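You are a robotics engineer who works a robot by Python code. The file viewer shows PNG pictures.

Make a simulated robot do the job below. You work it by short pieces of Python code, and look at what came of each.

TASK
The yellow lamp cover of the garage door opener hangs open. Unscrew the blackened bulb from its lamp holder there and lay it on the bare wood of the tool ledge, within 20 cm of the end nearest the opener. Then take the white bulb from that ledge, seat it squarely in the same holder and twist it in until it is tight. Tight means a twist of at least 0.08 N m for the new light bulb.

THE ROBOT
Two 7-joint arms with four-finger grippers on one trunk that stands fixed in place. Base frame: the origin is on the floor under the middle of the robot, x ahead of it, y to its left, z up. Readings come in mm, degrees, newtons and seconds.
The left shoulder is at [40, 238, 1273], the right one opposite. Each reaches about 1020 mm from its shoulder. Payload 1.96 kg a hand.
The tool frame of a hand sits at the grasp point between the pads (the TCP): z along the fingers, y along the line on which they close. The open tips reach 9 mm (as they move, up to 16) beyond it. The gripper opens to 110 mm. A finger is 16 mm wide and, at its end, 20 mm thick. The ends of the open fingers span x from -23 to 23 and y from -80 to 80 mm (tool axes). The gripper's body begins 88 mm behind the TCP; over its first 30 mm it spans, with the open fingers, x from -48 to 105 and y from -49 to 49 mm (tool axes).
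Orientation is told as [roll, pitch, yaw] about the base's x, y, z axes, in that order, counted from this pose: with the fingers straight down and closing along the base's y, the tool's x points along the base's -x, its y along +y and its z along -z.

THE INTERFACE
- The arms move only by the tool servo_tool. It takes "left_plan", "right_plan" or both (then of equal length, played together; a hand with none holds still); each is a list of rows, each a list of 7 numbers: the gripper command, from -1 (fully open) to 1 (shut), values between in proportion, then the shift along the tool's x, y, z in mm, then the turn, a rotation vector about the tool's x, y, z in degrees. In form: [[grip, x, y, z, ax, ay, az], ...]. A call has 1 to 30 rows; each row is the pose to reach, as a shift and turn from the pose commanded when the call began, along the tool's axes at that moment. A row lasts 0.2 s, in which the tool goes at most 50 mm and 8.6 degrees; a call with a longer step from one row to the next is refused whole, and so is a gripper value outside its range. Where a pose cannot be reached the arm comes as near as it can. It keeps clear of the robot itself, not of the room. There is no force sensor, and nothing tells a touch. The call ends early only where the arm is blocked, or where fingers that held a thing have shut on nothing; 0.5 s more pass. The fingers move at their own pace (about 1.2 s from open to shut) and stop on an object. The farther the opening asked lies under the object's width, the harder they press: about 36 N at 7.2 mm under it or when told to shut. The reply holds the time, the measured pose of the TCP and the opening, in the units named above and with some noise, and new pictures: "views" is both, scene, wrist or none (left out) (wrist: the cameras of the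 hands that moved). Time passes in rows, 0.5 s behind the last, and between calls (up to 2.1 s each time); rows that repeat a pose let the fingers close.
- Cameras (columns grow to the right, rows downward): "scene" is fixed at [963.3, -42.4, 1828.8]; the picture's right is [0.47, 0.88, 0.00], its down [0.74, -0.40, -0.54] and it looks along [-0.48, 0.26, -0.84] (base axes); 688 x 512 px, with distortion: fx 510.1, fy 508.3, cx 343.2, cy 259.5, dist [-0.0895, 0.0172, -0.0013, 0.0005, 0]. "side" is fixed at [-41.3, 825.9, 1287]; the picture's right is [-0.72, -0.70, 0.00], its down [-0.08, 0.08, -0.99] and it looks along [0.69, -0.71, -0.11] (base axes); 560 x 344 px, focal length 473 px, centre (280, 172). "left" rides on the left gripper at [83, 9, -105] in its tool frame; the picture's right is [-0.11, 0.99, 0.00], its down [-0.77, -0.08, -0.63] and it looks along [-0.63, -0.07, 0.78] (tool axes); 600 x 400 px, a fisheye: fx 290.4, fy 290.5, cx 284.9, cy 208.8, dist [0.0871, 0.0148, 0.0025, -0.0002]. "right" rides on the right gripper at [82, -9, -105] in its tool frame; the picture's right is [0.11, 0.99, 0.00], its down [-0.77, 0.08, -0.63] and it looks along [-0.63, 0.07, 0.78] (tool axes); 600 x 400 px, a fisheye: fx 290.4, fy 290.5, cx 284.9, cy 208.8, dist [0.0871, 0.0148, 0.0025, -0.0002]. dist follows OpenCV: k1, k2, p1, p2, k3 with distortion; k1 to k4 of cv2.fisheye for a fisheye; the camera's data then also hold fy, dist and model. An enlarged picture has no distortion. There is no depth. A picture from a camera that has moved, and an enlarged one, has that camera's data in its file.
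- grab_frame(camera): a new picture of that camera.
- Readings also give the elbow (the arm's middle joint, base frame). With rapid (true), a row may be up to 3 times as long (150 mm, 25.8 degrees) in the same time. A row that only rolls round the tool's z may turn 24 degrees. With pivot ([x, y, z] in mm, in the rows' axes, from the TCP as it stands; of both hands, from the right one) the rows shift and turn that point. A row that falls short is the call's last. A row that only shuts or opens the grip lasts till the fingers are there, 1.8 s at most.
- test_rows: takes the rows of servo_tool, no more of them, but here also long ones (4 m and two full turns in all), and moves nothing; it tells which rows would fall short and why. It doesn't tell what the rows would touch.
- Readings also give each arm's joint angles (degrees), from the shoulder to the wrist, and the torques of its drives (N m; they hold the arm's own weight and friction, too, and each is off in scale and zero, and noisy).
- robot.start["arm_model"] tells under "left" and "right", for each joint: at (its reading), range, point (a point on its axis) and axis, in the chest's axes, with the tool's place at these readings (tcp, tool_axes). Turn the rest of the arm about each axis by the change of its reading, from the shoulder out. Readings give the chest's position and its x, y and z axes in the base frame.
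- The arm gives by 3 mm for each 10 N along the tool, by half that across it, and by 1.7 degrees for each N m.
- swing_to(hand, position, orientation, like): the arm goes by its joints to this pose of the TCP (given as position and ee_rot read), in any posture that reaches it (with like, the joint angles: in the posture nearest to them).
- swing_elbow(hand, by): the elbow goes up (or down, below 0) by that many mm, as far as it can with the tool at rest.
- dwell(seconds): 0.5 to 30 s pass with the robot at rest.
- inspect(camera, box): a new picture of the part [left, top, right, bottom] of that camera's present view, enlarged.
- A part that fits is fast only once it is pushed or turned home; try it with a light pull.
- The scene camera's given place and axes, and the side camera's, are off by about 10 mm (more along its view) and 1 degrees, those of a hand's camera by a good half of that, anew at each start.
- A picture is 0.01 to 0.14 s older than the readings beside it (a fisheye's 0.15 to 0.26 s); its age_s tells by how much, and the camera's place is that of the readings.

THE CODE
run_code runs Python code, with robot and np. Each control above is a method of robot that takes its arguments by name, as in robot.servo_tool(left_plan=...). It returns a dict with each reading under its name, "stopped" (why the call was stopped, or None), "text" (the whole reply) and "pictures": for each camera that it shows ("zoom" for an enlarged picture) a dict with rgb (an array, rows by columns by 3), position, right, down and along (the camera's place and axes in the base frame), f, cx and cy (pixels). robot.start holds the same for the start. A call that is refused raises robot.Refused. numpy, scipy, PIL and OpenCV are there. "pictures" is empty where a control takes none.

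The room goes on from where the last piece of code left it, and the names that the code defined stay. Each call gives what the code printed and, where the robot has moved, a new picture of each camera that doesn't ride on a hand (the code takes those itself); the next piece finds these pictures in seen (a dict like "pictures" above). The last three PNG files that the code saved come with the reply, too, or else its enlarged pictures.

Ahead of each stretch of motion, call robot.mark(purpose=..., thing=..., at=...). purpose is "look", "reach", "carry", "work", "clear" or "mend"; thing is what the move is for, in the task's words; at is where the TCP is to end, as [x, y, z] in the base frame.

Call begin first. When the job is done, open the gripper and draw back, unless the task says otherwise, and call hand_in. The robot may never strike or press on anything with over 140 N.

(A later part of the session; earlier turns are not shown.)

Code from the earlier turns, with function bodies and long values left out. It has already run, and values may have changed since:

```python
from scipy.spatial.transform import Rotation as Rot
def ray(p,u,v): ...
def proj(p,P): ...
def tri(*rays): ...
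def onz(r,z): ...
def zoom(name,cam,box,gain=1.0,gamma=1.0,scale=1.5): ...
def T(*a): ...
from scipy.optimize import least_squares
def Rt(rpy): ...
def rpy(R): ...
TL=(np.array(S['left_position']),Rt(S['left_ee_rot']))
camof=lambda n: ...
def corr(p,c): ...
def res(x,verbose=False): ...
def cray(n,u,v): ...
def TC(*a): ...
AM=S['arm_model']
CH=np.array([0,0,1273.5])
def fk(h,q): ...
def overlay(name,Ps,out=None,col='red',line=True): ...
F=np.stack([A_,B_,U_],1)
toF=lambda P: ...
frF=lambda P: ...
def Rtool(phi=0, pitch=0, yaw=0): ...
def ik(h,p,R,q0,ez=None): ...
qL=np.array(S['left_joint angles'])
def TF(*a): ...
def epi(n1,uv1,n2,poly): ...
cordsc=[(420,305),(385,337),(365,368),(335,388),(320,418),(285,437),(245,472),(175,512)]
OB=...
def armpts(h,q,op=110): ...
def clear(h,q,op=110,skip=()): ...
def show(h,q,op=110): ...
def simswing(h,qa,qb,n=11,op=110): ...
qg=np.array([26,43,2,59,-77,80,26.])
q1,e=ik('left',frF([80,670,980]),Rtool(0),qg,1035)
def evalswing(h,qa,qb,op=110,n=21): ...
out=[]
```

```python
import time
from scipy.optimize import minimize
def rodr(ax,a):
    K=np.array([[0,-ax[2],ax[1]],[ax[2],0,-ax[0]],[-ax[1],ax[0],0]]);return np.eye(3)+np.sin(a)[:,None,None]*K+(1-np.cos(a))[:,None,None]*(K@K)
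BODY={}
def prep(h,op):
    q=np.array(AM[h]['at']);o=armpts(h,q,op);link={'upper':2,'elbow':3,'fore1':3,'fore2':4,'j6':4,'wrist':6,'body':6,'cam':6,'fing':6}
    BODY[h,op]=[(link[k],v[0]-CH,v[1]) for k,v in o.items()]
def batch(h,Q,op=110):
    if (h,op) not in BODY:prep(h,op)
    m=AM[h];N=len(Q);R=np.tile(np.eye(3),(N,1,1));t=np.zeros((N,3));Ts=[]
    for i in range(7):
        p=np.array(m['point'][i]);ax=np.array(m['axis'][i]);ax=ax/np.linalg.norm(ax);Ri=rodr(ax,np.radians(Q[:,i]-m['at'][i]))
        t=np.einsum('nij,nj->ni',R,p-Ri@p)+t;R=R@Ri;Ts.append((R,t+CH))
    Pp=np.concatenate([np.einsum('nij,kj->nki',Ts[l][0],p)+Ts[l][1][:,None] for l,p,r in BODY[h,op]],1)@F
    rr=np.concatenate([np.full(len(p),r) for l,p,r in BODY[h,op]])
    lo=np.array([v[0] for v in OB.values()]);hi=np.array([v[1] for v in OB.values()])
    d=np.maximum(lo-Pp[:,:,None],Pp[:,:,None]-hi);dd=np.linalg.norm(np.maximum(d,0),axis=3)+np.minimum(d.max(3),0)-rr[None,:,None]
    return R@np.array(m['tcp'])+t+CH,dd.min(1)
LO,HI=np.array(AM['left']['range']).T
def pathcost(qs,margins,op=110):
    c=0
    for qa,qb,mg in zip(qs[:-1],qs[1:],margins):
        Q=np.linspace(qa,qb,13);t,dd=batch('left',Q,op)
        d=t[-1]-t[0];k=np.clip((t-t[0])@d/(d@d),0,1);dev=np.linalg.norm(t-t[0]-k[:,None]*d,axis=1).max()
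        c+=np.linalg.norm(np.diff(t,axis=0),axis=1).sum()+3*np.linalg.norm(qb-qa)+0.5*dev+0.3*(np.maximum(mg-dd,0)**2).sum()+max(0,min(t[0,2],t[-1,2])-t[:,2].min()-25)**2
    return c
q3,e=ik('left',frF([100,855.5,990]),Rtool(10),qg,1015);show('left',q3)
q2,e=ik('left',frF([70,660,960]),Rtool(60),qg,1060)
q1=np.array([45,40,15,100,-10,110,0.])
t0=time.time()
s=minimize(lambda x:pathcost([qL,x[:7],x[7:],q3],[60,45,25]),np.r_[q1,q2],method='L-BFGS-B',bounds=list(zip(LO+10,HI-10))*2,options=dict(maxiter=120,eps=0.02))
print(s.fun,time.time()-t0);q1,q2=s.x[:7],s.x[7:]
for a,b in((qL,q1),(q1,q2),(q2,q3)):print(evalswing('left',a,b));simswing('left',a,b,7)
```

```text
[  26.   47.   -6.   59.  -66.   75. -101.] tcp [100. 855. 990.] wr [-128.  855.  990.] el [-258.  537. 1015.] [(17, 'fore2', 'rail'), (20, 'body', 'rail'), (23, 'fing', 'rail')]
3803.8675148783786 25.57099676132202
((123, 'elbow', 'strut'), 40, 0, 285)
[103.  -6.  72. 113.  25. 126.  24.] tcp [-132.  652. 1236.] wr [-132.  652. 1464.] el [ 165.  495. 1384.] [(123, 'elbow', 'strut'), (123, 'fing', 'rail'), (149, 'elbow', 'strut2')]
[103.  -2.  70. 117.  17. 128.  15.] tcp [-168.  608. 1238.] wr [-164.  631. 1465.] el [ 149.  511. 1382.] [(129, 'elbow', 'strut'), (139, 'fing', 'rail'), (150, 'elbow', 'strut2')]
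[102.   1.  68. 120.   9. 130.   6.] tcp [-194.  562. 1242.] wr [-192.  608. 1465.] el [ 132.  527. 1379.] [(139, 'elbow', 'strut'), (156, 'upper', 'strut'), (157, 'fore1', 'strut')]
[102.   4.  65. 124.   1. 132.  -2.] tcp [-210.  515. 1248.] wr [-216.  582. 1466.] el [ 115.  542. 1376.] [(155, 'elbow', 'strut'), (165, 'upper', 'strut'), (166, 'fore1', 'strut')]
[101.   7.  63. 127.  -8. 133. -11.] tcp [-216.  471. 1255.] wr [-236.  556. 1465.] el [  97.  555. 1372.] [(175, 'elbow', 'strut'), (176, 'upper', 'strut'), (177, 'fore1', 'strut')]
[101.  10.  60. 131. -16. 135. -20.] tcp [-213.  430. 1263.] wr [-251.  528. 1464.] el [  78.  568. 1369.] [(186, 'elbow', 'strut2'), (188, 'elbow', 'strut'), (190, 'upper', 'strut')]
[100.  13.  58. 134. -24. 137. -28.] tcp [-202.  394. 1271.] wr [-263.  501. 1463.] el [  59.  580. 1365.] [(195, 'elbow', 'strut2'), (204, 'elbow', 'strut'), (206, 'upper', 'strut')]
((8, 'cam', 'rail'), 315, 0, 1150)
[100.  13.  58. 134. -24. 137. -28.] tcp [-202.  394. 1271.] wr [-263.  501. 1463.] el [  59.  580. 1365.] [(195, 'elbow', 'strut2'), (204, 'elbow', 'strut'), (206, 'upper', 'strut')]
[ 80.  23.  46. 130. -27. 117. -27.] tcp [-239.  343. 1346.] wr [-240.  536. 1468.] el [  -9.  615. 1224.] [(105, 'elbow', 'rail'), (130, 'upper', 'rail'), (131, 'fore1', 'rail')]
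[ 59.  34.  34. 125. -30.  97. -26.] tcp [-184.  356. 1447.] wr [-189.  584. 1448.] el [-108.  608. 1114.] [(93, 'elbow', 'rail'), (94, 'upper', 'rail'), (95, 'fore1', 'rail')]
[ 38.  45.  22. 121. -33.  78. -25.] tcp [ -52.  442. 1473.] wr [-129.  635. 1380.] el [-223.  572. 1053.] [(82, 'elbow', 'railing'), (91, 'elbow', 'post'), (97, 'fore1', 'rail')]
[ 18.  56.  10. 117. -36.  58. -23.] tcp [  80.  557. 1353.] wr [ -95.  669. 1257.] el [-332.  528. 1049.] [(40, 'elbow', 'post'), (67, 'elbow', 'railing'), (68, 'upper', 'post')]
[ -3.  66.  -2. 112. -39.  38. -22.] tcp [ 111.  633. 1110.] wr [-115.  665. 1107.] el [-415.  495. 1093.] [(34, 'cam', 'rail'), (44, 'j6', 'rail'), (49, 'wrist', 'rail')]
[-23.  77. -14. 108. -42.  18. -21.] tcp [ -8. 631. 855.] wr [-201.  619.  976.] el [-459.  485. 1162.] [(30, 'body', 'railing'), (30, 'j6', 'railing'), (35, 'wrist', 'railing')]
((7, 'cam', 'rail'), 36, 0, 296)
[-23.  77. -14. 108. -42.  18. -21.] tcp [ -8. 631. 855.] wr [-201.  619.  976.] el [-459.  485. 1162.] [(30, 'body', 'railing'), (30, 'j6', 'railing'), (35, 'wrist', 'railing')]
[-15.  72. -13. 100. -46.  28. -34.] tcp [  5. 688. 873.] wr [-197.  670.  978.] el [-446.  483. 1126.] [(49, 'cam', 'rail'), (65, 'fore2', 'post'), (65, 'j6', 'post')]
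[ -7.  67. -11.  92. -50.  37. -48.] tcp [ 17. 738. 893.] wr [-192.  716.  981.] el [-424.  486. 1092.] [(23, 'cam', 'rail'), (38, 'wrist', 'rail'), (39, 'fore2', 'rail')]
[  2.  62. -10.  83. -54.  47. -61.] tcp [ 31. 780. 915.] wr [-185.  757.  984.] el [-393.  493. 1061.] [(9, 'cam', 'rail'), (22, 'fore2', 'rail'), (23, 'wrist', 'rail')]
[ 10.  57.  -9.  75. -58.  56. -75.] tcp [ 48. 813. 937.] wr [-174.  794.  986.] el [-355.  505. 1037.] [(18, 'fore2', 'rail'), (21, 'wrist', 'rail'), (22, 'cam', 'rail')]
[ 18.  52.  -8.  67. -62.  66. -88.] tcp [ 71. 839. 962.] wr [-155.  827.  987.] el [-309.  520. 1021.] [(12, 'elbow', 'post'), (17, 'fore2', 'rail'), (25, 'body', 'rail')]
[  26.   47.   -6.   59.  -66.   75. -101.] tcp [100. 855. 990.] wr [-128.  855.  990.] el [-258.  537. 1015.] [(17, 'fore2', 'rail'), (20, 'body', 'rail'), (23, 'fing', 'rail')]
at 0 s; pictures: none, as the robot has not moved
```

```python
def pathres(qs,margins,ops):
    r=[]
    for qa,qb,mg,op in zip(qs[:-1],qs[1:],margins,ops):
        Q=np.linspace(qa,qb,13);t,dd=batch('left',Q,op)
        d=t[-1]-t[0];k=np.clip((t-t[0])@d/(d@d),0,1);dev=np.linalg.norm(t-t[0]-k[:,None]*d,axis=1)
        r+=[0.3*np.diff(t,axis=0).ravel(),0.3*(qb-qa),np.maximum(dev-120,0),1.0*np.maximum(mg-dd,0).ravel(),np.maximum(0,min(t[0,2],t[-1,2])-t[:,2]-25)]
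    return np.concatenate(r)
q3,e=ik('left',frF([100,855.5,985]),Rtool(30),qg,1018)
for q1i in([50,45,0,115,-40,120,0.],[50,45,-20,115,-60,70,0.]):
    q2,e=ik('left',frF([50,680,920]),Rtool(70,15),qg,1080)
    s=least_squares(lambda x:pathres([qL,x[:7],x[7:],q3],[60,45,28],[110,110,64]),np.r_[q1i,q2],bounds=(np.tile(LO+10,2),np.tile(HI-10,2)),diff_step=None,max_nfev=80)
    q1,q2=s.x[:7],s.x[7:];print(s.cost,s.x.round())
    for a,b,op in((qL,q1,110),(q1,q2,110),(q2,q3,64)):print(evalswing('left',a,b,op));simswing('left',a,b,6,op)
```

```text
3443.5952598186404 [ 37.  46. -16. 127.   5. 154. -15.  -5.  77. -39.  81. -22. 128. -54.]
((60, 'elbow', 'railing'), 121, 0, 353)
[103.  -6.  72. 113.  25. 126.  24.] tcp [-132.  652. 1236.] wr [-132.  652. 1464.] el [ 165.  495. 1384.] [(123, 'elbow', 'strut'), (123, 'fing', 'rail'), (149, 'elbow', 'strut2')]
[ 90.   5.  55. 116.  21. 132.  16.] tcp [-229.  627. 1262.] wr [-163.  629. 1479.] el [ 117.  554. 1293.] [(131, 'elbow', 'strut'), (145, 'upper', 'strut'), (146, 'fore1', 'strut')]
[ 77.  15.  37. 119.  17. 138.   8.] tcp [-276.  596. 1311.] wr [-137.  607. 1491.] el [  51.  588. 1203.] [(115, 'elbow', 'rail'), (140, 'upper', 'rail'), (141, 'fore1', 'rail')]
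[ 64.  26.  19. 121.  13. 143.   0.] tcp [-269.  576. 1359.] wr [ -71.  596. 1469.] el [ -31.  598. 1126.] [(89, 'elbow', 'rail'), (104, 'upper', 'rail'), (105, 'fore1', 'rail')]
[ 50.  36.   1. 124.   9. 148.  -7.] tcp [-223.  571. 1379.] wr [   4.  589. 1392.] el [-123.  589. 1071.] [(97, 'elbow', 'railing'), (98, 'elbow', 'rail'), (103, 'fore1', 'rail')]
[ 37.  46. -16. 127.   5. 154. -15.] tcp [-162.  575. 1355.] wr [  47.  571. 1265.] el [-218.  567. 1044.] [(60, 'elbow', 'railing'), (88, 'upper', 'railing'), (89, 'elbow', 'post')]
((38, 'elbow', 'post'), 69, 0, 371)
[ 37.  46. -16. 127.   5. 154. -15.] tcp [-162.  575. 1355.] wr [  47.  571. 1265.] el [-218.  567. 1044.] [(60, 'elbow', 'railing'), (88, 'upper', 'railing'), (89, 'elbow', 'post')]
[ 29.  53. -21. 118.  -1. 149. -23.] tcp [-132.  582. 1329.] wr [  33.  622. 1177.] el [-277.  551. 1044.] [(38, 'elbow', 'post'), (60, 'elbow', 'railing'), (67, 'upper', 'post')]
[ 20.  59. -26. 108.  -6. 144. -30.] tcp [ -99.  591. 1281.] wr [ -10.  660. 1083.] el [-331.  534. 1057.] [(50, 'elbow', 'post'), (54, 'wrist', 'rail'), (55, 'fore2', 'rail')]
[ 12.  65. -30.  99. -11. 138. -38.] tcp [ -79.  600. 1210.] wr [-85. 684. 998.] el [-377.  520. 1081.] [(44, 'wrist', 'rail'), (48, 'fore2', 'rail'), (59, 'body', 'rail')]
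[  3.  71. -35.  90. -17. 133. -46.] tcp [ -84.  607. 1120.] wr [-184.  696.  936.] el [-413.  509. 1115.] [(51, 'body', 'rail'), (56, 'fore2', 'post'), (61, 'cam', 'rail')]
[ -5.  77. -39.  81. -22. 128. -54.] tcp [-127.  608. 1024.] wr [-299.  700.  906.] el [-438.  504. 1154.] [(44, 'j6', 'post'), (48, 'fore2', 'post'), (58, 'body', 'post')]
((16, 'fing', 'cover'), 49, 16, 358)
[ -5.  77. -39.  81. -22. 128. -54.] tcp [-127.  608. 1024.] wr [-299.  700.  906.] el [-438.  504. 1154.] [(44, 'j6', 'post'), (48, 'fore2', 'post'), (58, 'body', 'post')]
[  1.  71. -33.  77. -31. 117. -59.] tcp [-80. 625. 999.] wr [-259.  739.  916.] el [-417.  506. 1116.] [(61, 'fore2', 'post'), (62, 'fing', 'railing'), (63, 'body', 'rail')]
[  7.  65. -27.  72. -39. 107. -65.] tcp [-30. 663. 979.] wr [-223.  774.  932.] el [-388.  511. 1082.] [(43, 'body', 'rail'), (50, 'fing', 'rail'), (51, 'fore1', 'post')]
[ 14.  60. -21.  67. -47.  96. -71.] tcp [ 19. 718. 969.] wr [-191.  806.  950.] el [-351.  519. 1053.] [(29, 'body', 'rail'), (34, 'cam', 'rail'), (34, 'fing', 'rail')]
[ 20.  54. -15.  63. -56.  85. -77.] tcp [ 63. 785. 972.] wr [-159.  833.  968.] el [-308.  528. 1032.] [(20, 'body', 'rail'), (20, 'fing', 'rail'), (23, 'elbow', 'post')]
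[ 26.  48.  -9.  58. -64.  75. -83.] tcp [100. 855. 985.] wr [-128.  856.  985.] el [-260.  538. 1018.] [(16, 'fing', 'cover'), (20, 'fore2', 'rail'), (22, 'fing', 'rail')]
3443.595236803587 [ 37.  46. -16. 127.   5. 154. -15.  -5.  77. -39.  81. -22. 128. -54.]
((60, 'elbow', 'railing'), 121, 0, 353)
[103.  -6.  72. 113.  25. 126.  24.] tcp [-132.  652. 1236.] wr [-132.  652. 1464.] el [ 165.  495. 1384.] [(123, 'elbow', 'strut'), (123, 'fing', 'rail'), (149, 'elbow', 'strut2')]
[ 90.   5.  55. 116.  21. 132.  16.] tcp [-229.  627. 1262.] wr [-163.  629. 1479.] el [ 117.  554. 1293.] [(131, 'elbow', 'strut'), (145, 'upper', 'strut'), (146, 'fore1', 'strut')]
[ 77.  15.  37. 119.  17. 138.   8.] tcp [-276.  596. 1311.] wr [-137.  607. 1491.] el [  51.  588. 1203.] [(115, 'elbow', 'rail'), (140, 'upper', 'rail'), (141, 'fore1', 'rail')]
[ 64.  26.  19. 121.  13. 143.   0.] tcp [-269.  576. 1359.] wr [ -71.  596. 1469.] el [ -31.  598. 1126.] [(89, 'elbow', 'rail'), (104, 'upper', 'rail'), (105, 'fore1', 'rail')]
[ 50.  36.   1. 124.   9. 148.  -7.] tcp [-223.  571. 1379.] wr [   4.  589. 1392.] el [-123.  589. 1071.] [(97, 'elbow', 'railing'), (98, 'elbow', 'rail'), (103, 'fore1', 'rail')]
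[ 37.  46. -16. 127.   5. 154. -15.] tcp [-162.  575. 1355.] wr [  47.  571. 1265.] el [-218.  567. 1044.] [(60, 'elbow', 'railing'), (88, 'upper', 'railing'), (89, 'elbow', 'post')]
((38, 'elbow', 'post'), 69, 0, 371)
[ 37.  46. -16. 127.   5. 154. -15.] tcp [-162.  575. 1355.] wr [  47.  571. 1265.] el [-218.  567. 1044.] [(60, 'elbow', 'railing'), (88, 'upper', 'railing'), (89, 'elbow', 'post')]
[ 29.  53. -21. 118.  -1. 149. -23.] tcp [-132.  582. 1329.] wr [  33.  622. 1177.] el [-277.  551. 1044.] [(38, 'elbow', 'post'), (60, 'elbow', 'railing'), (67, 'upper', 'post')]
[ 20.  59. -26. 108.  -6. 144. -30.] tcp [ -99.  591. 1281.] wr [ -10.  660. 1083.] el [-331.  534. 1057.] [(50, 'elbow', 'post'), (54, 'wrist', 'rail'), (55, 'fore2', 'rail')]
[ 12.  65. -30.  99. -11. 138. -38.] tcp [ -79.  600. 1210.] wr [-85. 684. 998.] el [-377.  520. 1081.] [(44, 'wrist', 'rail'), (48, 'fore2', 'rail'), (59, 'body', 'rail')]
[  3.  71. -35.  90. -17. 133. -46.] tcp [ -84.  607. 1120.] wr [-184.  696.  936.] el [-413.  509. 1115.] [(51, 'body', 'rail'), (56, 'fore2', 'post'), (61, 'cam', 'rail')]
[ -5.  77. -39.  81. -22. 128. -54.] tcp [-127.  608. 1024.] wr [-299.  700.  906.] el [-438.  504. 1154.] [(44, 'j6', 'post'), (48, 'fore2', 'post'), (58, 'body', 'post')]
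((16, 'fing', 'cover'), 49, 16, 358)
[ -5.  77. -39.  81. -22. 128. -54.] tcp [-127.  608. 1024.] wr [-299.  700.  906.] el [-438.  504. 1154.] [(44, 'j6', 'post'), (48, 'fore2', 'post'), (58, 'body', 'post')]
[  1.  71. -33.  77. -31. 117. -59.] tcp [-80. 625. 999.] wr [-259.  739.  916.] el [-417.  506. 1116.] [(61, 'fore2', 'post'), (62, 'fing', 'railing'), (63, 'body', 'rail')]
[  7.  65. -27.  72. -39. 107. -65.] tcp [-30. 663. 979.] wr [-223.  774.  932.] el [-388.  511. 1082.] [(43, 'body', 'rail'), (50, 'fing', 'rail'), (51, 'fore1', 'post')]
[ 14.  60. -21.  67. -47.  96. -71.] tcp [ 19. 718. 969.] wr [-191.  806.  950.] el [-351.  519. 1053.] [(29, 'body', 'rail'), (34, 'cam', 'rail'), (34, 'fing', 'rail')]
[ 20.  54. -15.  63. -56.  85. -77.] tcp [ 63. 785. 972.] wr [-159.  833.  968.] el [-308.  528. 1032.] [(20, 'body', 'rail'), (20, 'fing', 'rail'), (23, 'elbow', 'post')]
[ 26.  48.  -9.  58. -64.  75. -83.] tcp [100. 855. 985.] wr [-128.  856.  985.] el [-260.  538. 1018.] [(16, 'fing', 'cover'), (20, 'fore2', 'rail'), (22, 'fing', 'rail')]
at 0 s; pictures: none, as the robot has not moved
```

```python
def batchR(h,Q):
    m=AM[h];R=np.tile(np.eye(3),(len(Q),1,1))
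    for i in range(7):
        ax=np.array(m['axis'][i]);R=R@rodr(ax/np.linalg.norm(ax),np.radians(Q[:,i]-m['at'][i]))
    return R@np.array(m['tool_axes']).T
def pathres2(qs,margins,ops,w=110):
    return np.concatenate([pathres(qs,margins,ops)]+[w*np.diff(batchR('left',np.linspace(a,b,13)),axis=0).ravel() for a,b in zip(qs[:-1],qs[1:])])
def axes(q):
    R=fk('left',q)[1];return 'z',toF(R[:,2]).round(2),'x',toF(R[:,0]).round(2)
for phi3 in (30,120,200,270):
    q3,e=ik('left',frF([100,855.5,985]),Rtool(phi3),qg,1018)
    q2,e=ik('left',frF([50,680,920]),Rtool(phi3,15),qg,1080)
    s=least_squares(lambda x:pathres2([qL,x[:7],x[7:],q3],[60,45,28],[110,110,64]),np.r_[[50,45,-10,115,-30,90,40.],np.clip(q2,LO+11,HI-11)],bounds=(np.tile(LO+10,2),np.tile(HI-10,2)),max_nfev=60)
    q1,q2=s.x[:7],s.x[7:];print(phi3,s.cost,s.x.round(),axes(q1),axes(q2))
    for a,b,op in((qL,q1,110),(q1,q2,110),(q2,q3,64)):print(evalswing('left',a,b,op));simswing('left',a,b,3,op)
```

```text
30 12217.006729617939 [  31.   50.   -9.  134.  -53.  154.  -94.   -1.   71.  -36.   76.  -37.
  108. -113.] ('z', array([-0.66, -0.75, -0.05]), 'x', array([ 0.16, -0.21,  0.96])) ('z', array([ 0.83, -0.55,  0.12]), 'x', array([0.37, 0.7 , 0.62]))
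((55, 'elbow', 'post'), 131, 1, 437)
[103.  -6.  72. 113.  25. 126.  24.] tcp [-132.  652. 1236.] wr [-132.  652. 1464.] el [ 165.  495. 1384.] [(123, 'elbow', 'strut'), (123, 'fing', 'rail'), (149, 'elbow', 'strut2')]
[ 67.  22.  32. 124. -14. 140. -35.] tcp [-255.  465. 1316.] wr [-135.  590. 1464.] el [  -7.  597. 1143.] [(93, 'elbow', 'rail'), (109, 'upper', 'rail'), (110, 'fore1', 'rail')]
[ 31.  50.  -9. 134. -53. 154. -94.] tcp [-151.  376. 1261.] wr [  -1.  547. 1273.] el [-258.  556. 1043.] [(55, 'elbow', 'post'), (59, 'elbow', 'railing'), (71, 'upper', 'post')]
((27, 'j6', 'rail'), 110, 0, 488)
[ 31.  50.  -9. 134. -53. 154. -94.] tcp [-151.  376. 1261.] wr [  -1.  547. 1273.] el [-258.  556. 1043.] [(55, 'elbow', 'post'), (59, 'elbow', 'railing'), (71, 'upper', 'post')]
[  15.   61.  -23.  105.  -45.  131. -103.] tcp [ -29.  479. 1172.] wr [ -43.  677. 1061.] el [-352.  524. 1062.] [(33, 'j6', 'rail'), (37, 'wrist', 'rail'), (38, 'fore2', 'rail')]
[  -1.   71.  -36.   76.  -37.  108. -113.] tcp [-86. 594. 918.] wr [-274.  719.  890.] el [-421.  501. 1114.] [(40, 'body', 'railing'), (41, 'fore2', 'post'), (52, 'fing', 'railing')]
((10, 'cam', 'rail'), 29, 4, 335)
[  -1.   71.  -36.   76.  -37.  108. -113.] tcp [-86. 594. 918.] wr [-274.  719.  890.] el [-421.  501. 1114.] [(40, 'body', 'railing'), (41, 'fore2', 'post'), (46, 'fing', 'railing')]
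[ 13.  60. -23.  67. -50.  91. -98.] tcp [ 19. 715. 926.] wr [-193.  798.  934.] el [-354.  516. 1051.] [(19, 'cam', 'rail'), (34, 'fore1', 'post'), (43, 'elbow', 'post')]
[ 26.  48.  -9.  58. -64.  75. -83.] tcp [100. 855. 985.] wr [-128.  856.  985.] el [-260.  538. 1018.] [(16, 'fing', 'cover'), (20, 'fore2', 'rail'), (22, 'fing', 'rail')]
120 12693.857627530286 [ 31.  51.  -6. 134. -51. 153. -80.  -7.  71. -27.  86. -26.  96. -77.] ('z', array([-0.64, -0.77, -0.08]), 'x', array([ 0.31, -0.34,  0.89])) ('z', array([ 0.86, -0.46,  0.23]), 'x', array([0.43, 0.89, 0.17]))
((57, 'elbow', 'post'), 128, 2, 432)
[103.  -6.  72. 113.  25. 126.  24.] tcp [-132.  652. 1236.] wr [-132.  652. 1464.] el [ 165.  495. 1384.] [(123, 'elbow', 'strut'), (123, 'fing', 'rail'), (149, 'elbow', 'strut2')]
[ 67.  23.  33. 124. -13. 140. -28.] tcp [-263.  465. 1311.] wr [-146.  592. 1460.] el [ -10.  598. 1143.] [(93, 'elbow', 'rail'), (108, 'upper', 'rail'), (109, 'fore1', 'rail')]
[ 31.  51.  -6. 134. -51. 153. -80.] tcp [-160.  377. 1269.] wr [ -14.  552. 1286.] el [-264.  557. 1048.] [(57, 'elbow', 'post'), (63, 'elbow', 'railing'), (74, 'upper', 'post')]
((24, 'fing', 'railing'), 96, 0, 451)
[ 31.  51.  -6. 134. -51. 153. -80.] tcp [-160.  377. 1269.] wr [ -14.  552. 1286.] el [-264.  557. 1048.] [(57, 'elbow', 'post'), (63, 'elbow', 'railing'), (74, 'upper', 'post')]
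[ 12.  61. -16. 110. -38. 125. -78.] tcp [ -37.  470. 1207.] wr [ -51.  666. 1092.] el [-361.  518. 1062.] [(44, 'j6', 'rail'), (48, 'wrist', 'rail'), (49, 'fore2', 'rail')]
[ -7.  71. -27.  86. -26.  96. -77.] tcp [-43. 597. 971.] wr [-239.  701.  918.] el [-431.  492. 1115.] [(24, 'fing', 'railing'), (42, 'fore2', 'post'), (47, 'body', 'railing')]
((12, 'body', 'rail'), 17, 11, 299)
[ -7.  71. -27.  86. -26.  96. -77.] tcp [-43. 597. 971.] wr [-239.  701.  918.] el [-431.  492. 1115.] [(26, 'fing', 'railing'), (42, 'fore2', 'post'), (47, 'body', 'railing')]
[ 10.  59. -18.  72. -45.  86. -35.] tcp [ 30. 720. 961.] wr [-187.  789.  950.] el [-362.  509. 1049.] [(34, 'fore1', 'post'), (36, 'fing', 'rail'), (41, 'elbow', 'post')]
[ 27.  48.  -9.  58. -64.  75.   7.] tcp [100. 856. 985.] wr [-128.  856.  985.] el [-260.  538. 1018.] [(16, 'fing', 'cover'), (20, 'fore2', 'rail'), (33, 'elbow', 'railing')]
200 12739.163753458306 [ 40.  47.  -9. 130. -21. 146. -26. -12.  73. -23.  91. -28. 126.  -3.] ('z', array([-0.83, -0.54,  0.14]), 'x', array([ 0.53, -0.71,  0.46])) ('z', array([ 0.6 , -0.52,  0.6 ]), 'x', array([ 0.61, -0.18, -0.77]))
((75, 'elbow', 'railing'), 123, 0, 392)
[103.  -6.  72. 113.  25. 126.  24.] tcp [-132.  652. 1236.] wr [-132.  652. 1464.] el [ 165.  495. 1384.] [(123, 'elbow', 'strut'), (123, 'fing', 'rail'), (149, 'elbow', 'strut2')]
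[ 71.  21.  32. 121.   2. 136.  -1.] tcp [-281.  515. 1329.] wr [-133.  593. 1484.] el [  10.  599. 1170.] [(96, 'elbow', 'rail'), (116, 'upper', 'rail'), (117, 'fore1', 'rail')]
[ 40.  47.  -9. 130. -21. 146. -26.] tcp [-175.  443. 1346.] wr [  14.  565. 1314.] el [-217.  576. 1058.] [(75, 'elbow', 'railing'), (103, 'elbow', 'post'), (103, 'upper', 'railing')]
((38, 'elbow', 'post'), 69, 0, 354)
[ 40.  47.  -9. 130. -21. 146. -26.] tcp [-175.  443. 1346.] wr [  14.  565. 1314.] el [-217.  576. 1058.] [(75, 'elbow', 'railing'), (103, 'elbow', 'post'), (103, 'upper', 'railing')]
[ 14.  60. -16. 110. -24. 136. -14.] tcp [ -87.  512. 1263.] wr [ -42.  664. 1099.] el [-353.  521. 1058.] [(47, 'j6', 'rail'), (50, 'elbow', 'post'), (50, 'wrist', 'rail')]
[-12.  73. -23.  91. -28. 126.  -3.] tcp [ -99.  562. 1066.] wr [-236.  681.  928.] el [-442.  488. 1127.] [(38, 'j6', 'post'), (39, 'fore2', 'post'), (43, 'cam', 'railing')]
((10, 'body', 'rail'), 43, 3, 377)
[-12.  73. -23.  91. -28. 126.  -3.] tcp [ -99.  562. 1066.] wr [-236.  681.  928.] el [-442.  488. 1127.] [(38, 'j6', 'post'), (39, 'fore2', 'post'), (43, 'cam', 'railing')]
[  7.  60. -16.  74. -46. 100.  42.] tcp [  6. 673. 995.] wr [-191.  781.  955.] el [-372.  504. 1052.] [(22, 'body', 'rail'), (35, 'fore1', 'post'), (38, 'wrist', 'rail')]
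[ 26.  48.  -9.  58. -64.  75.  87.] tcp [100. 856. 985.] wr [-128.  855.  985.] el [-260.  538. 1018.] [(18, 'fing', 'cover'), (20, 'fore2', 'rail'), (24, 'body', 'rail')]
270 14697.170988128593 [ 39.  46. -18. 127.   2. 154.  12. -12.  77. -33.  79. -19. 142.  67.] ('z', array([-0.92, -0.01,  0.39]), 'x', array([ 0.04, -1.  ,  0.09])) ('z', array([ 0.67, -0.25,  0.7 ]), 'x', array([-0.2 , -0.97, -0.15]))
((64, 'elbow', 'railing'), 123, 0, 358)
[103.  -6.  72. 113.  25. 126.  24.] tcp [-132.  652. 1236.] wr [-132.  652. 1464.] el [ 165.  495. 1384.] [(123, 'elbow', 'strut'), (123, 'fing', 'rail'), (149, 'elbow', 'strut2')]
[ 71.  20.  27. 120.  14. 140.  18.] tcp [-275.  578. 1342.] wr [-105.  595. 1492.] el [  15.  596. 1168.] [(97, 'elbow', 'rail'), (117, 'upper', 'rail'), (118, 'fore1', 'rail')]
[ 39.  46. -18. 127.   2. 154.  12.] tcp [-157.  562. 1359.] wr [  53.  564. 1271.] el [-210.  571. 1048.] [(64, 'elbow', 'railing'), (93, 'upper', 'railing'), (94, 'fore1', 'railing')]
((36, 'elbow', 'post'), 55, 0, 335)
[ 39.  46. -18. 127.   2. 154.  12.] tcp [-157.  562. 1359.] wr [  53.  564. 1271.] el [-210.  571. 1048.] [(64, 'elbow', 'railing'), (93, 'upper', 'railing'), (94, 'fore1', 'railing')]
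[ 14.  61. -26. 103.  -8. 148.  39.] tcp [-113.  616. 1242.] wr [ -52.  675. 1030.] el [-359.  520. 1063.] [(41, 'wrist', 'rail'), (42, 'fore2', 'rail'), (53, 'j6', 'rail')]
[-12.  77. -33.  79. -19. 142.  67.] tcp [-170.  643. 1061.] wr [-323.  699.  901.] el [-446.  495. 1152.] [(40, 'j6', 'post'), (41, 'cam', 'post'), (41, 'cam', 'railing')]
((14, 'fing', 'rail'), 67, 12, 387)
[-12.  77. -33.  79. -19. 142.  67.] tcp [-170.  643. 1061.] wr [-323.  699.  901.] el [-446.  495. 1152.] [(40, 'j6', 'post'), (41, 'cam', 'post'), (41, 'cam', 'railing')]
[  7.  62. -21.  69. -41. 109. 112.] tcp [-31. 685. 989.] wr [-226.  787.  931.] el [-378.  507. 1063.] [(28, 'body', 'rail'), (36, 'fing', 'rail'), (38, 'fore1', 'post')]
[ 26.  48.  -9.  58. -64.  75. 157.] tcp [100. 856. 985.] wr [-128.  855.  985.] el [-260.  538. 1018.] [(16, 'fing', 'cover'), (20, 'fore2', 'rail'), (24, 'body', 'rail')]
at 0 s; pictures: none, as the robot has not moved
```

```python
def ikel(h,p,R,q0,el):
    lo,hi=np.array(AM[h]['range']).T
    def f(q):
        t,Rr,P,A,_=fk(h,q)
        return np.r_[t-p,200*Rot.from_matrix(Rr@R.T).as_rotvec(),0.01*(toF(P[3])-el),0.0005*(q-q0)]
    s=least_squares(f,np.clip(q0,lo+.1,hi-.1),bounds=(lo,hi));return s.x,np.linalg.norm(s.fun[:6])
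res_=[]
for p1 in([90,650,1250],[120,620,1230],[60,680,1260],[0,720,1240]):
 for pitch,yaw in[(20,0),(25,20),(30,40),(10,10)]:
  for phi in(0,90,180):
   q1,e1=ikel('left',frF(p1),Rtool(phi,pitch,yaw),np.array([40,45,0,120,-120,120,30.]),np.array([-230,560,1040]))
   q2,e2=ikel('left',frF([60,670,940]),Rtool(90,8,0),np.array([-10,62,-8,105,-40,35,-20.]),np.array([-440,465,1080]))
   if e1<1:print(p1,pitch,yaw,phi,q1.round(),evalswing('left',qL,q1,64,11),evalswing('left',q1,q2,64,11))
show('left',q2,64);print(axes(qL))
```

```text
[90, 650, 1250] 20 0 0 [  30.   43.   23.  120. -125.  109.  -47.] ((43, 'elbow', 'railing'), 294, 3, 847) ((-9, 'cam', 'rail'), 60, 0, 340)
[90, 650, 1250] 20 0 90 [  30.   43.   23.  120. -125.  109.   43.] ((43, 'elbow', 'railing'), 294, 3, 847) ((-11, 'cam', 'rail'), 60, 0, 340)
[90, 650, 1250] 20 0 180 [  30.   43.   23.  120. -125.  109.  133.] ((43, 'elbow', 'railing'), 294, 3, 847) ((-10, 'cam', 'rail'), 60, 0, 340)
[90, 650, 1250] 25 20 0 [  32.   44.   19.  132. -148.  116.  -30.] ((51, 'elbow', 'railing'), 317, 0, 873) ((4, 'cam', 'rail'), 91, 0, 367)
[90, 650, 1250] 25 20 90 [  32.   44.   19.  132. -148.  116.   60.] ((51, 'elbow', 'railing'), 317, 0, 873) ((6, 'cam', 'rail'), 91, 0, 366)
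[90, 650, 1250] 25 20 180 [  32.   44.   19.  132. -148.  116.  150.] ((51, 'elbow', 'railing'), 317, 0, 873) ((9, 'cam', 'rail'), 91, 0, 367)
[90, 650, 1250] 30 40 0 [  39.   56.    0.  139. -164.  118.   -3.] ((83, 'elbow', 'rail'), 348, 0, 942) ((9, 'cam', 'rail'), 111, 0, 391)
[90, 650, 1250] 30 40 90 [  39.   56.    0.  139. -164.  118.   87.] ((83, 'elbow', 'rail'), 348, 0, 942) ((18, 'cam', 'rail'), 111, 0, 391)
[90, 650, 1250] 10 10 0 [  22.   41.   27.  128. -126.   92.  -35.] ((5, 'elbow', 'railing'), 303, 7, 869) ((-4, 'elbow', 'post'), 66, 0, 346)
[90, 650, 1250] 10 10 90 [  22.   41.   27.  127. -126.   92.   55.] ((5, 'elbow', 'railing'), 303, 7, 869) ((-6, 'cam', 'rail'), 66, 0, 346)
[90, 650, 1250] 10 10 180 [  22.   41.   27.  128. -126.   92.  145.] ((5, 'elbow', 'railing'), 303, 7, 869) ((-4, 'elbow', 'post'), 66, 0, 346)
[120, 620, 1230] 20 0 0 [  27.   44.   18.  125. -124.  100.  -40.] ((30, 'elbow', 'railing'), 309, 0, 884) ((-1, 'cam', 'rail'), 56, 0, 327)
[120, 620, 1230] 20 0 90 [  27.   44.   18.  125. -124.  100.   50.] ((30, 'elbow', 'railing'), 308, 0, 884) ((-3, 'cam', 'rail'), 56, 0, 327)
[120, 620, 1230] 20 0 180 [  27.   44.   18.  125. -124.  100.  140.] ((30, 'elbow', 'railing'), 308, 0, 884) ((3, 'cam', 'rail'), 56, 0, 327)
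[120, 620, 1230] 25 20 0 [  31.   45.   13.  136. -149.  109.  -21.] ((42, 'elbow', 'railing'), 328, 0, 904) ((9, 'cam', 'rail'), 92, 0, 358)
[120, 620, 1230] 25 20 90 [  31.   45.   13.  136. -149.  109.   69.] ((42, 'elbow', 'railing'), 328, 0, 904) ((12, 'elbow', 'post'), 92, 0, 358)
[120, 620, 1230] 25 20 180 [  31.   45.   13.  136. -149.  109.  159.] ((42, 'elbow', 'railing'), 328, 0, 904) ((11, 'elbow', 'post'), 92, 0, 358)
[120, 620, 1230] 30 40 0 [  46.   62.  -18.  143. -164.  109.   15.] ((85, 'elbow', 'rail'), 371, 0, 1007) ((16, 'cam', 'rail'), 116, 0, 386)
[120, 620, 1230] 30 40 90 [  46.   62.  -18.  143. -164.  109.  105.] ((85, 'elbow', 'rail'), 371, 0, 1007) ((25, 'cam', 'rail'), 116, 0, 386)
[120, 620, 1230] 10 10 0 [  18.   42.   21.  132. -127.   82.  -27.] ((3, 'elbow', 'railing'), 318, 0, 909) ((-11, 'elbow', 'post'), 62, 0, 332)
[120, 620, 1230] 10 10 90 [  18.   42.   21.  132. -127.   82.   63.] ((3, 'elbow', 'railing'), 318, 0, 908) ((-11, 'elbow', 'post'), 62, 0, 332)
[120, 620, 1230] 10 10 180 [  18.   42.   21.  132. -127.   82.  153.] ((3, 'elbow', 'railing'), 318, 0, 909) ((-11, 'elbow', 'post'), 62, 0, 332)
[60, 680, 1260] 20 0 0 [  33.   43.   27.  114. -127.  117.  -55.] ((56, 'elbow', 'railing'), 281, 3, 817) ((-19, 'j6', 'rail'), 63, 0, 350)
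[60, 680, 1260] 20 0 90 [  33.   43.   27.  114. -127.  117.   35.] ((56, 'elbow', 'railing'), 280, 3, 817) ((-19, 'j6', 'rail'), 63, 0, 350)
[60, 680, 1260] 20 0 180 [  33.   43.   27.  114. -127.  117.  125.] ((55, 'elbow', 'railing'), 280, 3, 817) ((-22, 'cam', 'rail'), 63, 0, 350)
[60, 680, 1260] 25 20 0 [  33.   44.   25.  126. -148.  121.  -39.] ((58, 'elbow', 'railing'), 303, 2, 851) ((0, 'cam', 'rail'), 90, 0, 373)
[60, 680, 1260] 25 20 90 [  33.   44.   25.  126. -148.  121.   51.] ((57, 'elbow', 'railing'), 303, 2, 851) ((-2, 'cam', 'rail'), 89, 0, 373)
[60, 680, 1260] 25 20 180 [  33.   44.   25.  126. -148.  121.  141.] ((57, 'elbow', 'railing'), 303, 2, 851) ((0, 'cam', 'rail'), 90, 0, 373)
[60, 680, 1260] 30 40 0 [  36.   53.   11.  135. -164.  123.  -15.] ((90, 'elbow', 'rail'), 332, 0, 912) ((4, 'cam', 'rail'), 108, 0, 394)
[60, 680, 1260] 30 40 90 [  36.   53.   11.  135. -164.  123.   75.] ((90, 'elbow', 'rail'), 332, 0, 912) ((11, 'cam', 'rail'), 108, 0, 394)
[60, 680, 1260] 30 40 180 [  36.   53.   11.  135. -164.  123.  165.] ((90, 'elbow', 'rail'), 332, 0, 912) ((12, 'j6', 'rail'), 108, 0, 394)
[60, 680, 1260] 10 10 0 [  25.   40.   32.  122. -126.  100.  -43.] ((14, 'elbow', 'railing'), 288, 9, 839) ((-11, 'cam', 'rail'), 70, 0, 357)
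[60, 680, 1260] 10 10 90 [  25.   40.   32.  122. -126.  100.   47.] ((14, 'elbow', 'railing'), 288, 9, 839) ((-13, 'cam', 'rail'), 70, 0, 357)
[60, 680, 1260] 10 10 180 [  25.   40.   32.  122. -126.  100.  137.] ((14, 'elbow', 'railing'), 288, 9, 839) ((-14, 'cam', 'rail'), 70, 0, 357)
[0, 720, 1240] 20 0 0 [  32.   42.   36.  106. -135.  131.  -73.] ((46, 'elbow', 'post'), 249, 8, 760) ((-16, 'cam', 'rail'), 71, 0, 346)
[0, 720, 1240] 20 0 90 [  32.   42.   36.  106. -135.  131.   17.] ((46, 'elbow', 'post'), 249, 8, 760) ((-16, 'cam', 'rail'), 71, 0, 346)
[0, 720, 1240] 20 0 180 [  32.   42.   36.  106. -135.  131.  107.] ((46, 'elbow', 'post'), 249, 8, 760) ((-18, 'cam', 'rail'), 71, 0, 346)
[0, 720, 1240] 25 20 0 [  30.   41.   36.  119. -152.  130.  -57.] ((39, 'elbow', 'post'), 271, 8, 808) ((-12, 'j6', 'rail'), 93, 0, 369)
[0, 720, 1240] 25 20 90 [  30.   41.   36.  119. -152.  130.   33.] ((39, 'elbow', 'post'), 271, 8, 808) ((-12, 'j6', 'rail'), 93, 0, 368)
[0, 720, 1240] 25 20 180 [  30.   41.   36.  119. -152.  130.  123.] ((39, 'elbow', 'post'), 271, 8, 808) ((-15, 'cam', 'rail'), 93, 0, 369)
[0, 720, 1240] 30 40 0 [  28.   48.   27.  129. -164.  126.  -32.] ((58, 'elbow', 'post'), 297, 4, 874) ((0, 'cam', 'rail'), 105, 0, 385)
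[0, 720, 1240] 30 40 90 [  28.   48.   27.  129. -164.  126.   58.] ((58, 'elbow', 'post'), 297, 4, 874) ((2, 'cam', 'rail'), 105, 0, 384)
[0, 720, 1240] 30 40 180 [  28.   48.   27.  129. -164.  126.  148.] ((58, 'elbow', 'post'), 297, 4, 874) ((2, 'j6', 'rail'), 105, 0, 385)
[0, 720, 1240] 10 10 0 [  25.   37.   42.  114. -129.  113.  -60.] ((7, 'elbow', 'post'), 255, 14, 780) ((-20, 'cam', 'rail'), 80, 0, 359)
[0, 720, 1240] 10 10 90 [  25.   37.   42.  114. -129.  113.   30.] ((7, 'elbow', 'post'), 255, 14, 780) ((-18, 'j6', 'rail'), 80, 0, 358)
[0, 720, 1240] 10 10 180 [  25.   37.   42.  114. -129.  113.  120.] ((7, 'elbow', 'post'), 255, 14, 780) ((-22, 'cam', 'rail'), 80, 0, 359)
[-10.  65. -11. 100. -30.  37. -25.] tcp [ 60. 670. 940.] wr [-166.  670.  972.] el [-428.  472. 1077.] [(47, 'fore2', 'post'), (52, 'fore1', 'post'), (55, 'j6', 'railing')]
('z', array([-0.,  0., -1.]), 'x', array([-0.7 , -0.72,  0.  ]))
at 0 s; pictures: none, as the robot has not moved
```

```python
from scipy.spatial.transform import Slerp
def jac(h,q):
    t,R,P,A,_=fk(h,q);return t,R,np.vstack([np.cross(A,t-P).T/1000,A.T])
def minnorm(h,q,poses,W=None):
    q=q.copy();out=[];W=np.ones(7) if W is None else W
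    for p,R in poses:
        for it in range(4):
            t,Rr,J=jac(h,q);e=np.r_[(p-t)/1000,Rot.from_matrix(R@Rr.T).as_rotvec()]
            q=q+np.degrees(W*(J.T@np.linalg.solve((J*W)@J.T+1e-6*np.eye(6),e)))
        out.append(q.copy())
    return np.array(out)
def line(p0,R0_,p1,R1,n,ease=True):
    sl=Slerp([0,1],Rot.from_matrix([R0_,R1]));s=np.arange(1,n+1)/n
    if ease:s=0.5*s+0.5*(3*s**2-2*s**3)
    return [(p0+(p1-p0)*k,sl(min(k,1)).as_matrix()) for k in s]
rows_=[]
for p1,pitch,yaw in[([-30,740,1240],20,60),([-60,780,1230],25,70),([-80,720,1220],25,75),([-100,760,1210],35,80)]:
  for phi in(150,):
    q1=minnorm('left',qL,line(TL[0],TL[1],frF(p1),Rtool(phi,pitch,yaw),12))[-1];print();show('left',q1,64)
    for p2,pi2,ya2 in [([150,630,1180],15,15),([150,630,1100],15,10),([130,640,1030],15,10),([180,620,1150],25,10),([170,680,1180],25,30),([100,660,980],25,15),([60,670,940],8,0)]:
      for el in([-330,530,1080],[-430,500,1150]):
        q2,e2=ikel('left',frF(p2),Rtool(120,pi2,ya2),np.array([10,62,-8,115,-100,65,60.]),np.array(el))
        print(p2,pi2,ya2,round(e2),q2.round(),toF(fk('left',q2)[2][3]).round(),evalswing('left',q1,q2,64,11))
```

```text
[ 94. -10.  85. 137.  94. 145.  -5.] tcp [ -30.  740. 1240.] wr [-137.  555. 1318.] el [ 199.  476. 1308.] [(95, 'fing', 'rail'), (113, 'elbow', 'strut'), (119, 'upper', 'strut')]
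[150, 630, 1180] 15 15 0 [  14.   60.    1.  132. -133.   56.  118.] [-356.  523. 1065.] ((32, 'elbow', 'post'), 469, 59, 1346)
[150, 630, 1180] 15 15 0 [  17.   73.  -12.  132. -135.   39.  137.] [-395.  540. 1153.] ((61, 'fing', 'rail'), 489, 38, 1421)
[150, 630, 1100] 15 10 0 [   5.   62.   -3.  127. -121.   38.  110.] [-387.  503. 1068.] ((26, 'elbow', 'post'), 461, 0, 1441)
[150, 630, 1100] 15 10 0 [  10.   73.  -18.  127. -127.   23.  128.] [-406.  528. 1144.] ((40, 'cam', 'rail'), 479, 0, 1513)
[130, 640, 1030] 15 10 0 [  -3.   65.   -8.  121. -111.   22.  102.] [-413.  491. 1084.] ((6, 'elbow', 'post'), 455, 0, 1530)
[130, 640, 1030] 15 10 0 [   4.   74.  -22.  121. -121.   10.  123.] [-417.  518. 1141.] ((35, 'cam', 'rail'), 470, 0, 1596)
[180, 620, 1150] 25 10 0 [  25.   59.  -11.  129. -131.   66.  112.] [-323.  551. 1079.] ((62, 'fing', 'rail'), 460, 5, 1348)
[180, 620, 1150] 25 10 0 [  35.   71.  -29.  129. -128.   49.  125.] [-357.  567. 1159.] ((76, 'cam', 'rail'), 491, 0, 1434)
[170, 680, 1180] 25 30 0 [  33.   58.  -14.  130. -154.   79.  129.] [-300.  568. 1091.] ((66, 'fing', 'opener'), 454, 29, 1334)
[170, 680, 1180] 25 30 0 [  45.   70.  -35.  130. -152.   65.  145.] [-338.  580. 1171.] ((66, 'fing', 'opener'), 484, 0, 1411)
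[100, 660, 980] 25 15 0 [  -6.   66.   -7.  120. -123.   30.  111.] [-422.  485. 1088.] ((5, 'elbow', 'post'), 452, 0, 1553)
[100, 660, 980] 25 15 0 [  -0.   74.  -20.  120. -131.   19.  129.] [-424.  512. 1144.] ((24, 'cam', 'rail'), 464, 0, 1614)
[60, 670, 940] 8 0 0 [ -5.  71. -22. 100. -12.  35.  -9.] [-427.  495. 1113.] ((-18, 'cam', 'rail'), 389, 0, 1468)
[60, 670, 940] 8 0 0 [  2.  75. -34. 100.   1.  36. -21.] [-422.  512. 1140.] ((-18, 'cam', 'rail'), 385, 0, 1470)

[ 78.  -6.  69. 131. 104. 137.  25.] tcp [ -60.  780. 1230.] wr [-131.  586. 1326.] el [ 175.  495. 1195.] [(77, 'fing', 'rail'), (108, 'cam', 'rail'), (112, 'elbow', 'strut')]
[150, 630, 1180] 15 15 0 [  14.   60.    1.  132. -133.   56.  118.] [-356.  523. 1065.] ((29, 'elbow', 'post'), 465, 14, 1308)
[150, 630, 1180] 15 15 0 [  17.   73.  -12.  132. -135.   39.  137.] [-395.  540. 1153.] ((51, 'fing', 'rail'), 481, 2, 1369)
[150, 630, 1100] 15 10 0 [   5.   62.   -3.  127. -121.   38.  110.] [-387.  503. 1068.] ((18, 'elbow', 'railing'), 454, 0, 1370)
[150, 630, 1100] 15 10 0 [  10.   73.  -18.  127. -127.   23.  128.] [-406.  528. 1144.] ((40, 'cam', 'rail'), 472, 0, 1432)
[130, 640, 1030] 15 10 0 [  -3.   65.   -8.  121. -111.   22.  102.] [-413.  491. 1084.] ((4, 'elbow', 'post'), 431, 0, 1430)
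[130, 640, 1030] 15 10 0 [   4.   74.  -22.  121. -121.   10.  123.] [-417.  518. 1141.] ((39, 'cam', 'rail'), 449, 0, 1490)
[180, 620, 1150] 25 10 0 [  25.   59.  -11.  129. -131.   66.  112.] [-323.  551. 1079.] ((53, 'fing', 'rail'), 463, 0, 1314)
[180, 620, 1150] 25 10 0 [  35.   71.  -29.  129. -128.   49.  125.] [-357.  567. 1159.] ((64, 'fing', 'rail'), 493, 0, 1389)
[170, 680, 1180] 25 30 0 [  33.   58.  -14.  130. -154.   79.  129.] [-300.  568. 1091.] ((58, 'fing', 'rail'), 467, 0, 1319)
[170, 680, 1180] 25 30 0 [  45.   70.  -35.  130. -152.   65.  145.] [-338.  580. 1171.] ((66, 'fing', 'opener'), 497, 0, 1389)
[100, 660, 980] 25 15 0 [  -6.   66.   -7.  120. -123.   30.  111.] [-422.  485. 1088.] ((4, 'elbow', 'post'), 430, 0, 1460)
[100, 660, 980] 25 15 0 [  -0.   74.  -20.  120. -131.   19.  129.] [-424.  512. 1144.] ((31, 'elbow', 'post'), 444, 0, 1516)
[60, 670, 940] 8 0 0 [ -5.  71. -22. 100. -12.  35.  -9.] [-427.  495. 1113.] ((3, 'cam', 'rail'), 324, 0, 1290)
[60, 670, 940] 8 0 0 [  2.  75. -34. 100.   1.  36. -21.] [-422.  512. 1140.] ((1, 'cam', 'rail'), 319, 0, 1283)

[ 80.  -9.  72. 143.  97. 140.  16.] tcp [ -80.  720. 1220.] wr [-134.  521. 1316.] el [ 192.  479. 1210.] [(86, 'fing', 'rail'), (115, 'elbow', 'strut'), (121, 'upper', 'strut')]
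[150, 630, 1180] 15 15 0 [  14.   60.    1.  132. -133.   56.  118.] [-356.  523. 1065.] ((28, 'elbow', 'post'), 438, 34, 1262)
[150, 630, 1180] 15 15 0 [  17.   73.  -12.  132. -135.   39.  137.] [-395.  540. 1153.] ((71, 'elbow', 'post'), 458, 16, 1321)
[150, 630, 1100] 15 10 0 [   5.   62.   -3.  127. -121.   38.  110.] [-387.  503. 1068.] ((17, 'elbow', 'railing'), 427, 0, 1334)
[150, 630, 1100] 15 10 0 [  10.   73.  -18.  127. -127.   23.  128.] [-406.  528. 1144.] ((40, 'cam', 'rail'), 447, 0, 1394)
[130, 640, 1030] 15 10 0 [  -3.   65.   -8.  121. -111.   22.  102.] [-413.  491. 1084.] ((2, 'elbow', 'post'), 410, 0, 1405)
[130, 640, 1030] 15 10 0 [   4.   74.  -22.  121. -121.   10.  123.] [-417.  518. 1141.] ((39, 'cam', 'rail'), 429, 0, 1463)
[180, 620, 1150] 25 10 0 [  25.   59.  -11.  129. -131.   66.  112.] [-323.  551. 1079.] ((58, 'elbow', 'post'), 429, 0, 1263)
[180, 620, 1150] 25 10 0 [  35.   71.  -29.  129. -128.   49.  125.] [-357.  567. 1159.] ((76, 'cam', 'rail'), 460, 0, 1335)
[170, 680, 1180] 25 30 0 [  33.   58.  -14.  130. -154.   79.  129.] [-300.  568. 1091.] ((66, 'fing', 'opener'), 428, 11, 1264)
[170, 680, 1180] 25 30 0 [  45.   70.  -35.  130. -152.   65.  145.] [-338.  580. 1171.] ((66, 'fing', 'opener'), 458, 0, 1329)
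[100, 660, 980] 25 15 0 [  -6.   66.   -7.  120. -123.   30.  111.] [-422.  485. 1088.] ((1, 'elbow', 'post'), 404, 0, 1432)
[100, 660, 980] 25 15 0 [  -0.   74.  -20.  120. -131.   19.  129.] [-424.  512. 1144.] ((34, 'elbow', 'railing'), 418, 0, 1486)
[60, 670, 940] 8 0 0 [ -5.  71. -22. 100. -12.  35.  -9.] [-427.  495. 1113.] ((-7, 'cam', 'rail'), 317, 0, 1300)
[60, 670, 940] 8 0 0 [  2.  75. -34. 100.   1.  36. -21.] [-422.  512. 1140.] ((-8, 'cam', 'rail'), 317, 0, 1299)

[ 76.  -4.  64. 133.  91. 137.  31.] tcp [-100.  760. 1210.] wr [-132.  576. 1341.] el [ 163.  502. 1178.] [(62, 'fing', 'rail'), (114, 'elbow', 'strut'), (125, 'elbow', 'opener')]
[150, 630, 1180] 15 15 0 [  14.   60.    1.  132. -133.   56.  118.] [-356.  523. 1065.] ((30, 'elbow', 'post'), 442, 12, 1231)
[150, 630, 1180] 15 15 0 [  17.   73.  -12.  132. -135.   39.  137.] [-395.  540. 1153.] ((62, 'fing', 'rail'), 458, 0, 1290)
[150, 630, 1100] 15 10 0 [   5.   62.   -3.  127. -121.   38.  110.] [-387.  503. 1068.] ((16, 'elbow', 'post'), 436, 0, 1291)
[150, 630, 1100] 15 10 0 [  10.   73.  -18.  127. -127.   23.  128.] [-406.  528. 1144.] ((40, 'cam', 'rail'), 456, 0, 1353)
[130, 640, 1030] 15 10 0 [  -3.   65.   -8.  121. -111.   22.  102.] [-413.  491. 1084.] ((5, 'elbow', 'post'), 416, 0, 1352)
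[130, 640, 1030] 15 10 0 [   4.   74.  -22.  121. -121.   10.  123.] [-417.  518. 1141.] ((37, 'elbow', 'post'), 439, 0, 1414)
[180, 620, 1150] 25 10 0 [  25.   59.  -11.  129. -131.   66.  112.] [-323.  551. 1079.] ((56, 'elbow', 'post'), 443, 0, 1241)
[180, 620, 1150] 25 10 0 [  35.   71.  -29.  129. -128.   49.  125.] [-357.  567. 1159.] ((62, 'fing', 'rail'), 474, 0, 1317)
[170, 680, 1180] 25 30 0 [  33.   58.  -14.  130. -154.   79.  129.] [-300.  568. 1091.] ((62, 'fing', 'rail'), 450, 0, 1251)
[170, 680, 1180] 25 30 0 [  45.   70.  -35.  130. -152.   65.  145.] [-338.  580. 1171.] ((62, 'fing', 'rail'), 480, 0, 1321)
[100, 660, 980] 25 15 0 [  -6.   66.   -7.  120. -123.   30.  111.] [-422.  485. 1088.] ((5, 'elbow', 'post'), 408, 0, 1381)
[100, 660, 980] 25 15 0 [  -0.   74.  -20.  120. -131.   19.  129.] [-424.  512. 1144.] ((26, 'elbow', 'post'), 427, 0, 1438)
[60, 670, 940] 8 0 0 [ -5.  71. -22. 100. -12.  35.  -9.] [-427.  495. 1113.] ((9, 'cam', 'rail'), 306, 0, 1235)
[60, 670, 940] 8 0 0 [  2.  75. -34. 100.   1.  36. -21.] [-422.  512. 1140.] ((7, 'cam', 'rail'), 308, 0, 1239)
at 0 s; pictures: none, as the robot has not moved
```

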